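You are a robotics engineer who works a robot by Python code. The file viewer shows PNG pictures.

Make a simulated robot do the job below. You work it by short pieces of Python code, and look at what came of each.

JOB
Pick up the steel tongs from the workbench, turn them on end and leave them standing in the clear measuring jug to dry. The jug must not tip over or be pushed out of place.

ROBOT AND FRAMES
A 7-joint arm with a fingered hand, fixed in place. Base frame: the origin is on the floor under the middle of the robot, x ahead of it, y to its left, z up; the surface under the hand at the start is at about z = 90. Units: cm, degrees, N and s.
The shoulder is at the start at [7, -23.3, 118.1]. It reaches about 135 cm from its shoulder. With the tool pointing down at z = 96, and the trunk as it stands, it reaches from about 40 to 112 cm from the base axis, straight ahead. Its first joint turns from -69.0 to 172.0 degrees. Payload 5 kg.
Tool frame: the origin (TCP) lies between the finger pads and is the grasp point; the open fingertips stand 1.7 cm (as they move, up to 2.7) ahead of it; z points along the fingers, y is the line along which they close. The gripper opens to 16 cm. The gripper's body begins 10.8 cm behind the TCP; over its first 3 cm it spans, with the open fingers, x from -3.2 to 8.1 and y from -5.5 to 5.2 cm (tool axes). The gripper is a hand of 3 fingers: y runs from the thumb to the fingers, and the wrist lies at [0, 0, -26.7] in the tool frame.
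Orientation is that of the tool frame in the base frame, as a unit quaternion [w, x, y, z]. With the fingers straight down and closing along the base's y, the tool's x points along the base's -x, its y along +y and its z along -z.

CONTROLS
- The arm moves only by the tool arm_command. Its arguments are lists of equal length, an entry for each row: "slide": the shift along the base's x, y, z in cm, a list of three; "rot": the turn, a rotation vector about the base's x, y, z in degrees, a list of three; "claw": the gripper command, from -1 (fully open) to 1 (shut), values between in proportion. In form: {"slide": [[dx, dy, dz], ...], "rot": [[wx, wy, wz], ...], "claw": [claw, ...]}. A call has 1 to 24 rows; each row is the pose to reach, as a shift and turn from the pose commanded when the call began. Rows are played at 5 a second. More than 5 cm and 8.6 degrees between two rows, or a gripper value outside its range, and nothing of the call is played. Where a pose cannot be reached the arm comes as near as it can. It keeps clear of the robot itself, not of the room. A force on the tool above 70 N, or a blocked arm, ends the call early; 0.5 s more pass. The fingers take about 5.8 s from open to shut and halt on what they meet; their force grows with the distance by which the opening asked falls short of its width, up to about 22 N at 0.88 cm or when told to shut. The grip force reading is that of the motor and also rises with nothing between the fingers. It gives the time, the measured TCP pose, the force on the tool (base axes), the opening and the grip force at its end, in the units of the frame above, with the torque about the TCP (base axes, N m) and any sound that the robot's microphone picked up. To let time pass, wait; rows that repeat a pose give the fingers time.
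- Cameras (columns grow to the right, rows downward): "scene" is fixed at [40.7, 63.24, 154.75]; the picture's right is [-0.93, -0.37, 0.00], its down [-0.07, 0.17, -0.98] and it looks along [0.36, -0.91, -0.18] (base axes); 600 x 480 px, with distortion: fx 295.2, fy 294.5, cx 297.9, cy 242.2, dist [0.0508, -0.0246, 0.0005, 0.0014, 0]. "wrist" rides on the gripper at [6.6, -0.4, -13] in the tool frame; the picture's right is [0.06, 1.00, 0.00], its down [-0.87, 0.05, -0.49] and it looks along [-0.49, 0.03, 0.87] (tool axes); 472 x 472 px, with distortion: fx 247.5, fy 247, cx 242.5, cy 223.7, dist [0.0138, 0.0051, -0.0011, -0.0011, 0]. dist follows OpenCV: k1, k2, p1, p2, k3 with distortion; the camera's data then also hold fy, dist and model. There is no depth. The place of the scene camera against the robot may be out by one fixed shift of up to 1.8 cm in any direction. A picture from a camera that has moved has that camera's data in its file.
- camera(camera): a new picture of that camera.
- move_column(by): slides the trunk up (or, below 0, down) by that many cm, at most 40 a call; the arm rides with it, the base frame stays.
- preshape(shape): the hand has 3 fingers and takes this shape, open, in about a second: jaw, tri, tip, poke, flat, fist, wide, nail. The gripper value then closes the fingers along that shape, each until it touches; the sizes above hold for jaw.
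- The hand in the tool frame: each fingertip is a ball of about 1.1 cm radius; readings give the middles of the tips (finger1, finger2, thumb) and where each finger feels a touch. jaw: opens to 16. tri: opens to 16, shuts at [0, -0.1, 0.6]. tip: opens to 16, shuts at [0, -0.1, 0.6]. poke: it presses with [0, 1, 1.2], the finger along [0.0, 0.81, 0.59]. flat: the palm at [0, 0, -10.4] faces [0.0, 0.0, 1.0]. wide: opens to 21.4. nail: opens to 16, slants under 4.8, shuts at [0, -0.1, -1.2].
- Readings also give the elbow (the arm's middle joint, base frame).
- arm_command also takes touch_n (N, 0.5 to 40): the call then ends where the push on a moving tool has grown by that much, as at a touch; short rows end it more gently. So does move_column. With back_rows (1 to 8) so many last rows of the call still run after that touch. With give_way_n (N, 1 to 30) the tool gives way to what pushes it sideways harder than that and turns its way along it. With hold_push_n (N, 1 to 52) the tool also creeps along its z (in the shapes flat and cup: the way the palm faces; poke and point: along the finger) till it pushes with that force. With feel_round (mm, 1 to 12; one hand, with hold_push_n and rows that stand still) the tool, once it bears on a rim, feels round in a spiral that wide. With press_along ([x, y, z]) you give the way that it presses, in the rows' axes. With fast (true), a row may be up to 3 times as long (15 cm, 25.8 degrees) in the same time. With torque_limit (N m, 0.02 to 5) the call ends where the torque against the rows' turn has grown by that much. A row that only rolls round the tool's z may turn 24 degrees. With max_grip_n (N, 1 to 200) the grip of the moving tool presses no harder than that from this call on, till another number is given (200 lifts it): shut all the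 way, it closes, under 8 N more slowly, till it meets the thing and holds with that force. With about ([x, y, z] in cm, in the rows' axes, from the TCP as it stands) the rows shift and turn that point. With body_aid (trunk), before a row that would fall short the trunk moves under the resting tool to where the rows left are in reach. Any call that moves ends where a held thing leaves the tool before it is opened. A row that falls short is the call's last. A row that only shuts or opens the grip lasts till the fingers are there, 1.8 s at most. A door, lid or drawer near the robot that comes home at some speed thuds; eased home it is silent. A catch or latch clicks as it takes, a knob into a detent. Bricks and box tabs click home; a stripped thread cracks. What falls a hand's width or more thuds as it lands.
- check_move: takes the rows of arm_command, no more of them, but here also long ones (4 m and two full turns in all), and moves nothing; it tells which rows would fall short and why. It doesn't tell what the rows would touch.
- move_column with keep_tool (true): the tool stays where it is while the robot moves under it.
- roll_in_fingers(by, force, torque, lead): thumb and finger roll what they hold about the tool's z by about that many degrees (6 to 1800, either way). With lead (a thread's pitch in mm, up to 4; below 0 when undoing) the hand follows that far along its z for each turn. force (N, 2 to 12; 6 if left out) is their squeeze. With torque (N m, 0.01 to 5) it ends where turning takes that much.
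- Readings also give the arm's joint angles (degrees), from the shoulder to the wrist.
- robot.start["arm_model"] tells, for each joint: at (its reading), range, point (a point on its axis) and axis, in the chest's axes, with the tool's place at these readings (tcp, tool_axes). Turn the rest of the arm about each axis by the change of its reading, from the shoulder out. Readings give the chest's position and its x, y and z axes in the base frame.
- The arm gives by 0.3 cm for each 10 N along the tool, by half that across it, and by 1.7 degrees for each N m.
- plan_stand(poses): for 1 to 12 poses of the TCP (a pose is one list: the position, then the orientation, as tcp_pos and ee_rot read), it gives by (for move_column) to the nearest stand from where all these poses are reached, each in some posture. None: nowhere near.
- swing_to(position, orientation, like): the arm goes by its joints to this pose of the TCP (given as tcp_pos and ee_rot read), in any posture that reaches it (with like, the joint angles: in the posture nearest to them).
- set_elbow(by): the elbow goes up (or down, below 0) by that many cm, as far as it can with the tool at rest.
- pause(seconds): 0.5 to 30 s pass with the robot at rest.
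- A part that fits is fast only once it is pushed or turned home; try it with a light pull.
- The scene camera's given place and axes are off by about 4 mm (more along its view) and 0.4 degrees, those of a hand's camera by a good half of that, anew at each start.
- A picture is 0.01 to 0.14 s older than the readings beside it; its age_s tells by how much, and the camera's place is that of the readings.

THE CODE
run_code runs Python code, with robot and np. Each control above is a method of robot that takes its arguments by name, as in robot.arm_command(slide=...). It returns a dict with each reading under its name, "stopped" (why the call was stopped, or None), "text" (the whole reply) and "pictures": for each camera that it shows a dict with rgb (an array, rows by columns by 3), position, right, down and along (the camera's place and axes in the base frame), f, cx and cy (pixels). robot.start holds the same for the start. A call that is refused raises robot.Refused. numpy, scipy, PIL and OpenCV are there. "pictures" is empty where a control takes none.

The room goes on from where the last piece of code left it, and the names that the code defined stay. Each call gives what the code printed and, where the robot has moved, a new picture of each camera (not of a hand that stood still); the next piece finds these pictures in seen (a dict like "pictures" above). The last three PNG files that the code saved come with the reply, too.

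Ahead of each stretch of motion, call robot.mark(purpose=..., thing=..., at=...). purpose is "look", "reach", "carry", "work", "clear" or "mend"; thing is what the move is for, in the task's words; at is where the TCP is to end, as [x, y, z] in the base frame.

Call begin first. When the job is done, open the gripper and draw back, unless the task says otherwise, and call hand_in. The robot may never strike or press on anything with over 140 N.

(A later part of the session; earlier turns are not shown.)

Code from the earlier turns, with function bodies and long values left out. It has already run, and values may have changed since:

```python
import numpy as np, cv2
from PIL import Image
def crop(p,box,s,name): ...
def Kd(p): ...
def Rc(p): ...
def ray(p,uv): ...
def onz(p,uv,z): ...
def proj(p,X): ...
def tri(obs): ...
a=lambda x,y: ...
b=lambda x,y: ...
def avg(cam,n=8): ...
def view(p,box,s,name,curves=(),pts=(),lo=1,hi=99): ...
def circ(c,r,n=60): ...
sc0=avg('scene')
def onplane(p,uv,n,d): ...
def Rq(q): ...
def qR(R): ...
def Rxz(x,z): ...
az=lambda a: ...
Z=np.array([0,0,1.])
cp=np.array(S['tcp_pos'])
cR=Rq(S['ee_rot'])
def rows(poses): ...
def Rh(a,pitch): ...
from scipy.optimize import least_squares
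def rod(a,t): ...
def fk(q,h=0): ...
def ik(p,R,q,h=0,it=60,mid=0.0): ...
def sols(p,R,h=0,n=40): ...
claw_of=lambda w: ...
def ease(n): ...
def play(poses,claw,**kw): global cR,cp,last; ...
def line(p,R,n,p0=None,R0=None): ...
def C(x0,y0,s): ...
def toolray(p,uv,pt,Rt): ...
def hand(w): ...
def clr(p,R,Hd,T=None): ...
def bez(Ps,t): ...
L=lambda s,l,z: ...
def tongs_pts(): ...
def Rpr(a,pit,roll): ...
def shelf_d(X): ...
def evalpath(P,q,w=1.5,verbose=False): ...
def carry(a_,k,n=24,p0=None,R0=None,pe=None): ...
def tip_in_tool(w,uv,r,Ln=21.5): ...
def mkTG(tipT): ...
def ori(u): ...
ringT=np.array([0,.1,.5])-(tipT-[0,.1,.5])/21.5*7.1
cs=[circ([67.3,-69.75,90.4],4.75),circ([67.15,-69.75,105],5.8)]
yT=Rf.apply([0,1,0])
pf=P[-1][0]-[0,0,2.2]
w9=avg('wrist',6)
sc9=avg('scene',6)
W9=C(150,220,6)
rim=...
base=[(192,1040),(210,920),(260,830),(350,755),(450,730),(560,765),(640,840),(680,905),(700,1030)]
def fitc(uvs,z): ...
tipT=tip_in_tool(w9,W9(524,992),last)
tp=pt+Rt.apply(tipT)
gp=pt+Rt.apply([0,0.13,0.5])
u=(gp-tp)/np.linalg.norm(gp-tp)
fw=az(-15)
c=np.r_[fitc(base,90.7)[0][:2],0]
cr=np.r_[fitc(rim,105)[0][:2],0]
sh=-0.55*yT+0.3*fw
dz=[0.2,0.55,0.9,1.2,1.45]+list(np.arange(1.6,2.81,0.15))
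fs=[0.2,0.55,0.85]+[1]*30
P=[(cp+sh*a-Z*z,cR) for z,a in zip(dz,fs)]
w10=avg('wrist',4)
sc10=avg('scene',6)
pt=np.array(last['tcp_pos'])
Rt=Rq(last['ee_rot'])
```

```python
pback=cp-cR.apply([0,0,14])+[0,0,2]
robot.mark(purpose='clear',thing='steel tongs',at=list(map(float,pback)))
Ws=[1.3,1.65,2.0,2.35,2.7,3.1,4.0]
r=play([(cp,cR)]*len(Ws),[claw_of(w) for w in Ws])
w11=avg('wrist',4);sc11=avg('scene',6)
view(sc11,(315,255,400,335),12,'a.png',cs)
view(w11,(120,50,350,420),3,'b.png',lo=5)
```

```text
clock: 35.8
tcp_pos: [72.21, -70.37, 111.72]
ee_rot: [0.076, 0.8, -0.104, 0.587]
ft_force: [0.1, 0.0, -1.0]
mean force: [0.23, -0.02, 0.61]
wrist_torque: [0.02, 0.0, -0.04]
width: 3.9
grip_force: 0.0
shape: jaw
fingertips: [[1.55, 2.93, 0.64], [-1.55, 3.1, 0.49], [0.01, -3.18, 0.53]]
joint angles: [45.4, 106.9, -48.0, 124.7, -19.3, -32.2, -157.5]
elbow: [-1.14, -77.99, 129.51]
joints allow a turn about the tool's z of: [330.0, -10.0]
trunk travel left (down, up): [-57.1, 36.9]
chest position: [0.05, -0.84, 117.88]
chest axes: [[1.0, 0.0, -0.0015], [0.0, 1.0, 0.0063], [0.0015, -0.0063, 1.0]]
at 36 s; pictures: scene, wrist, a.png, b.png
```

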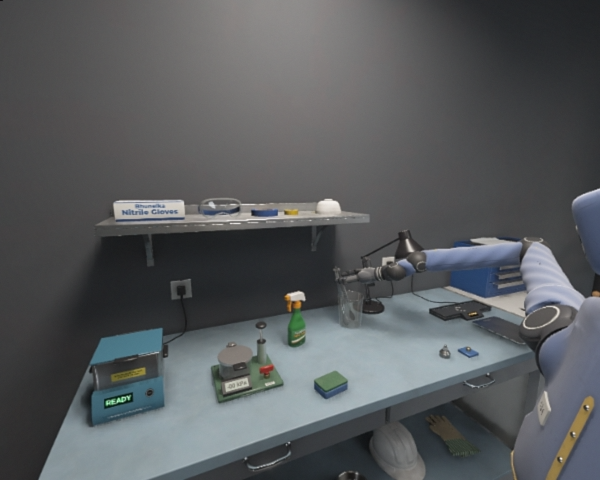

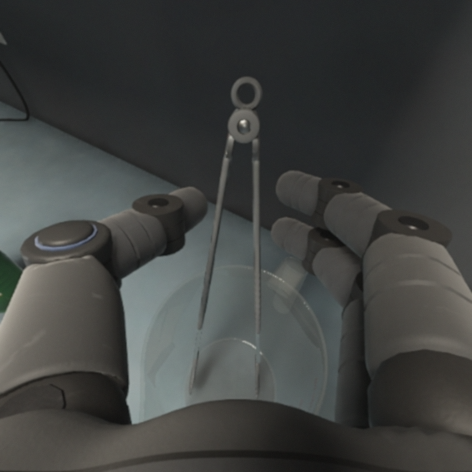

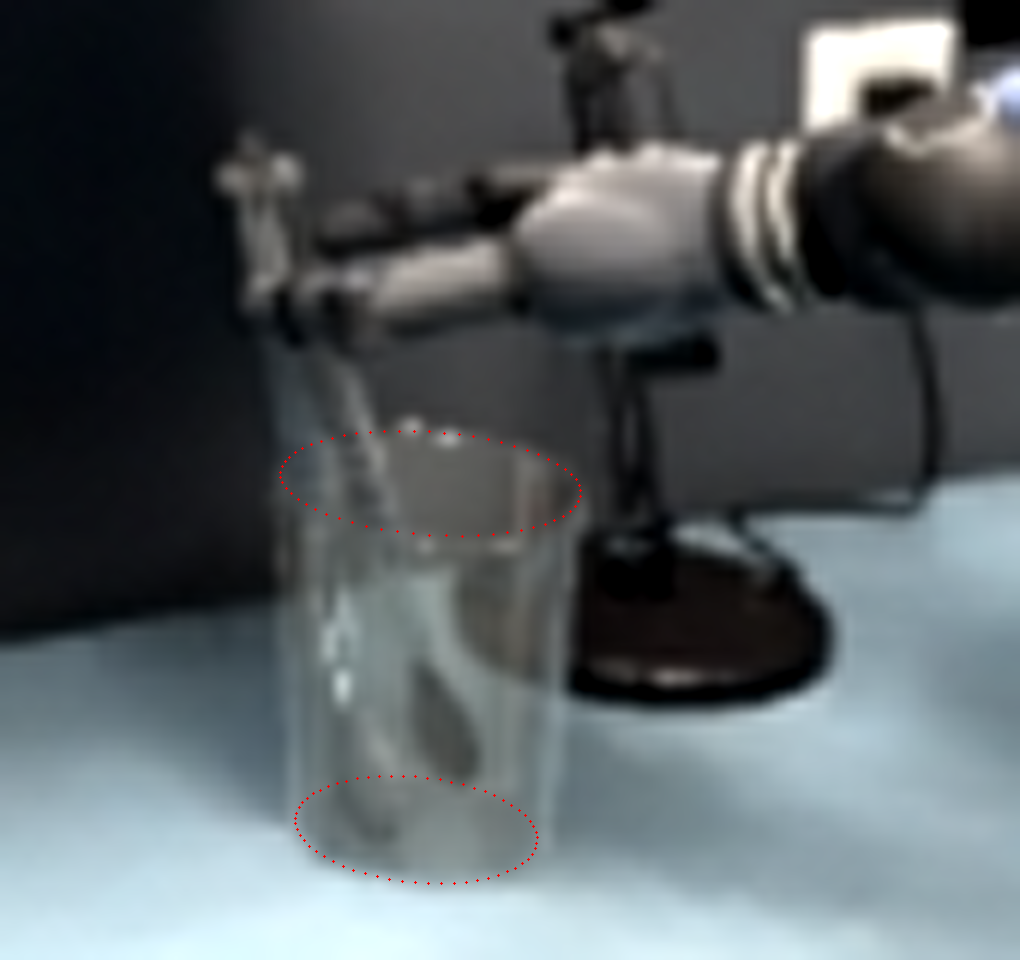

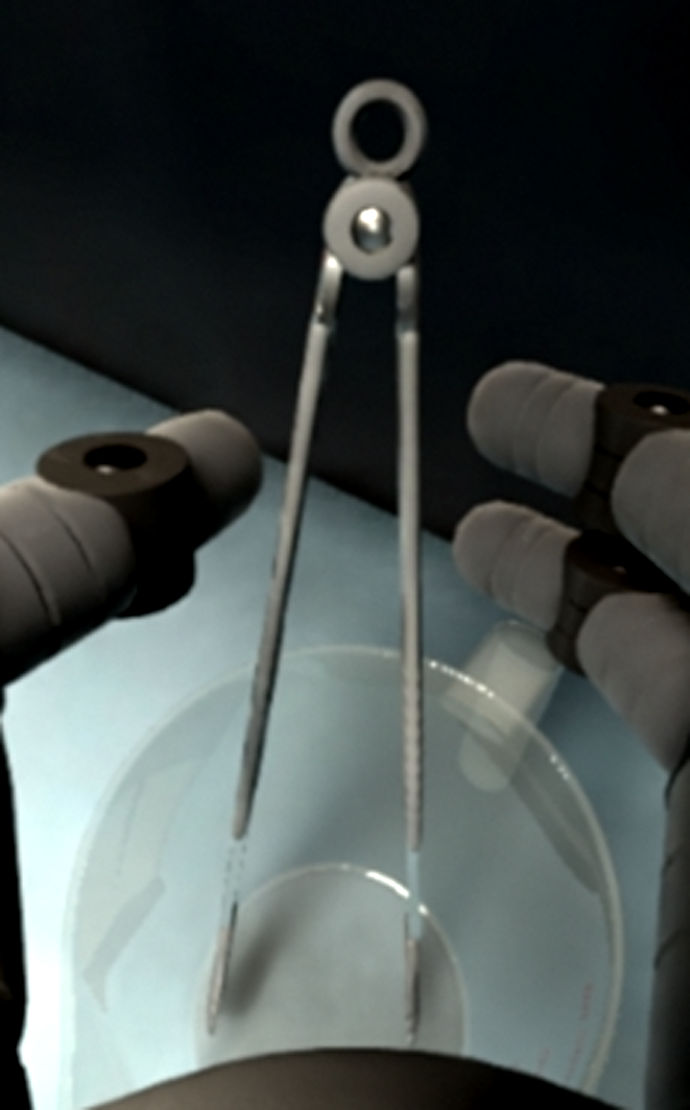

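```python
done=False
for dist,up,pit,a2 in [(16,2,17.5,-15),(16,2,25,-15),(15,1,28,-15),(13,2,17.5,-15)]:
    pback=cp-cR.apply([0,0,dist])+[0,0,up]
    P=line(pback,Rh(a2,pit),20)
    ck=robot.check_move(**rows(P),claw=[-1]*len(P))['text'];o,q=evalpath(P,np.array(last['joint angles']),w=10)
    Hd=hand(12);cj=min(clr(p,R,Hd) for p,R in P);csf=min((shelf_d(p+R.apply(Hd[:,:3]))-Hd[:,3]).min() for p,R in P)
    print(dist,pit,ck.split('\n')[0],q.round(),o[:,2].min(),cj,csf)
    if ck.startswith('every') and o[:,2].min()>3 and cj>2 and csf>3:
        robot.mark(purpose='clear',thing='steel tongs',at=list(map(float,pback)))
        r=play(P,-1.0);done=True;break
if done:
    w12=avg('wrist',4);sc12=avg('scene',8)
    view(sc12,(315,255,400,335),12,'a.png',cs)
    Image.fromarray(np.clip(np.abs(sc12['f32']-sc0['f32'])*4,0,255).astype(np.uint8)).resize((1200,960)).save('b.png')
    view(w12,(150,110,330,380),4,'c.png',lo=2)
```

```text
16 17.5 every row is in reach [  51.  127.  -52.  138.  -17.  -26. -149.] 5.708490367335344 4.360515585906294 11.294666383148684
clock: 40.2
tcp_pos: [57.46, -66.68, 118.49]
ee_rot: [0.079, 0.799, -0.108, 0.586]
ft_force: [-0.3, -0.1, 0.1]
wrist_torque: [0.01, 0.0, 0.0]
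width: 15.84
grip_force: 0.1
shape: jaw
fingertips: [[1.39, 9.13, 0.61], [-1.52, 8.96, 0.62], [0.07, -9.22, 0.34]]
joint angles: [51.8, 126.5, -50.9, 139.0, -19.4, -27.2, -147.5]
elbow: [-15.74, -70.28, 139.19]
joints allow a turn about the tool's z of: [320.0, -20.0]
trunk travel left (down, up): [-57.1, 36.9]
chest position: [0.12, -0.61, 118.01]
chest axes: [[1.0, 0.0, -0.0005], [0.0, 1.0, 0.0058], [0.0005, -0.0058, 1.0]]
at 40 s; pictures: scene, wrist, a.png, b.png, c.png
```

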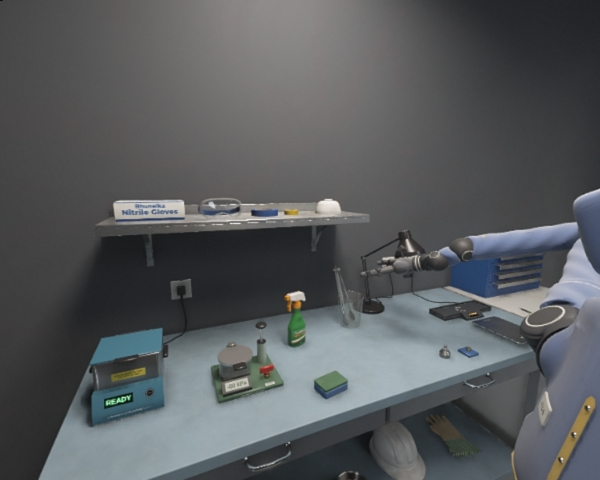

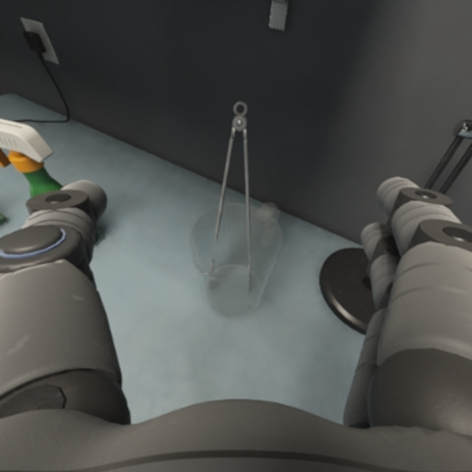

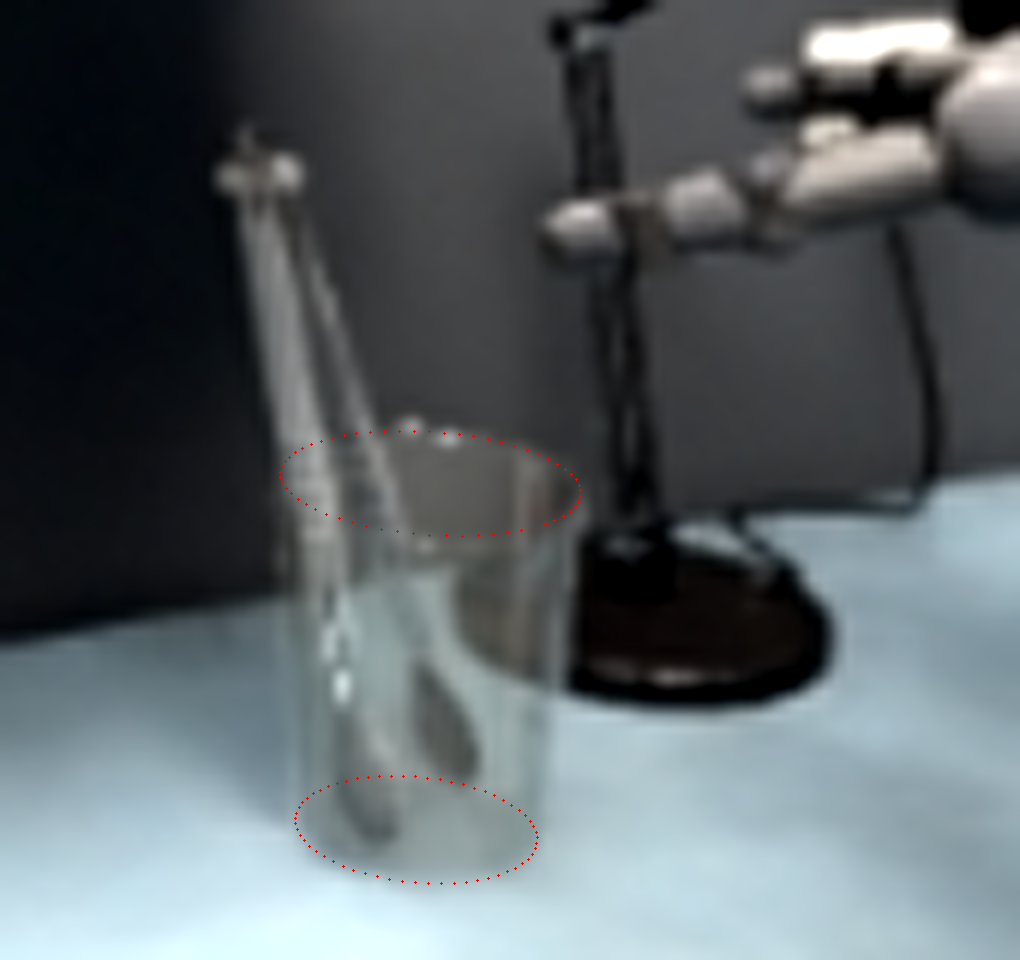

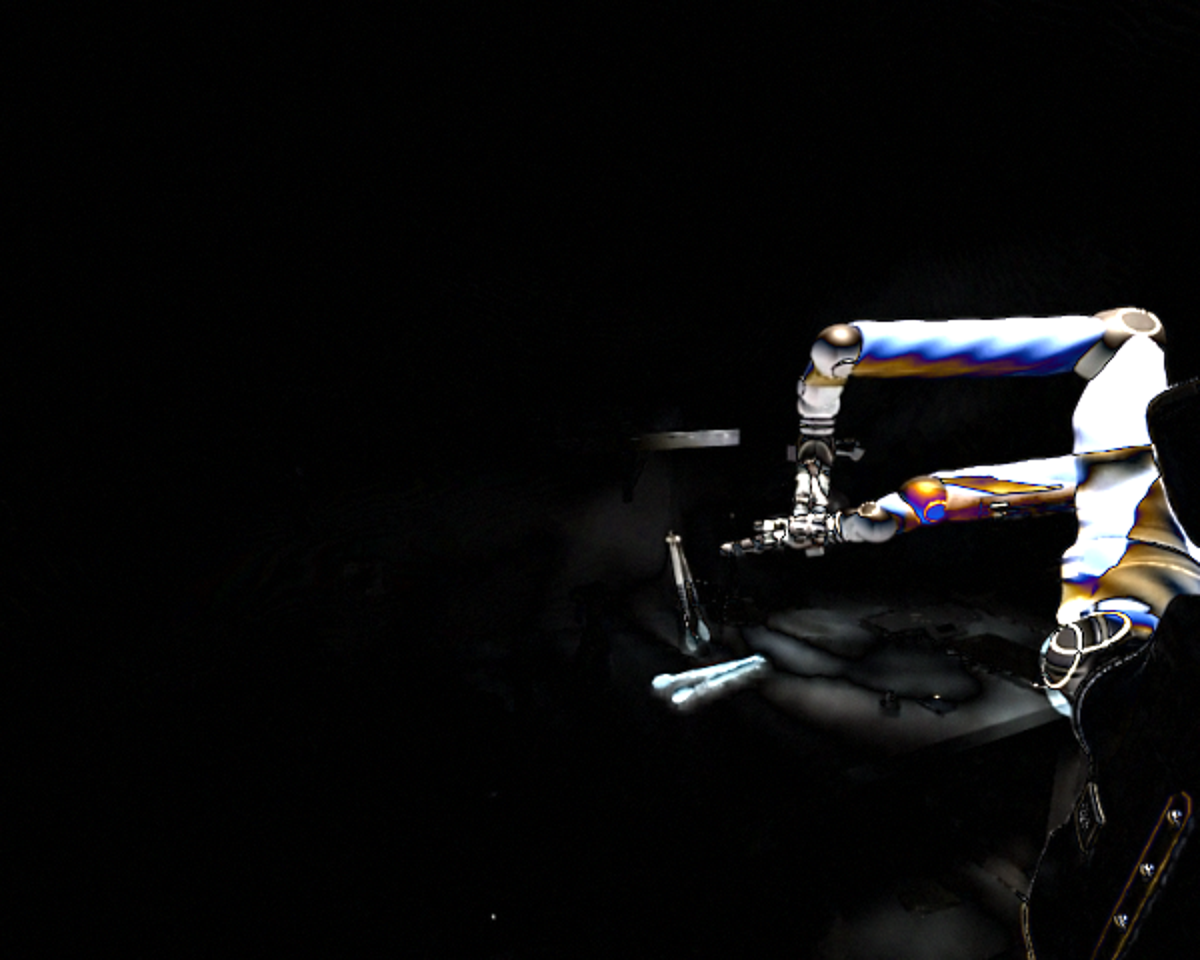

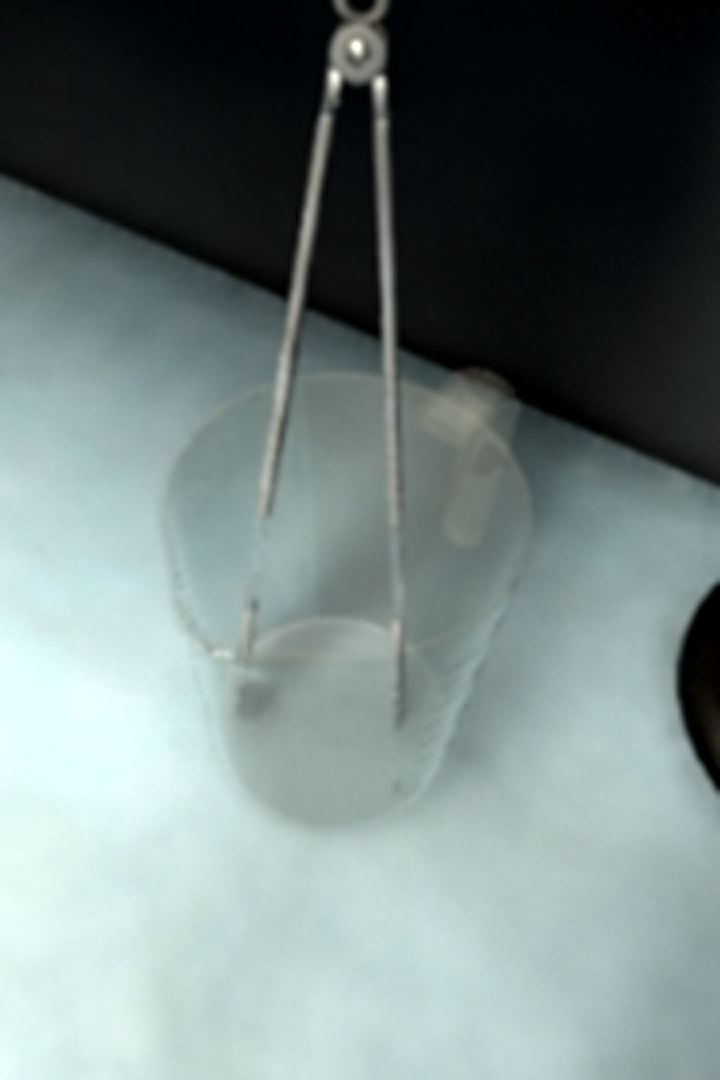

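Request:
hand_in()

```text
Handed in.
```

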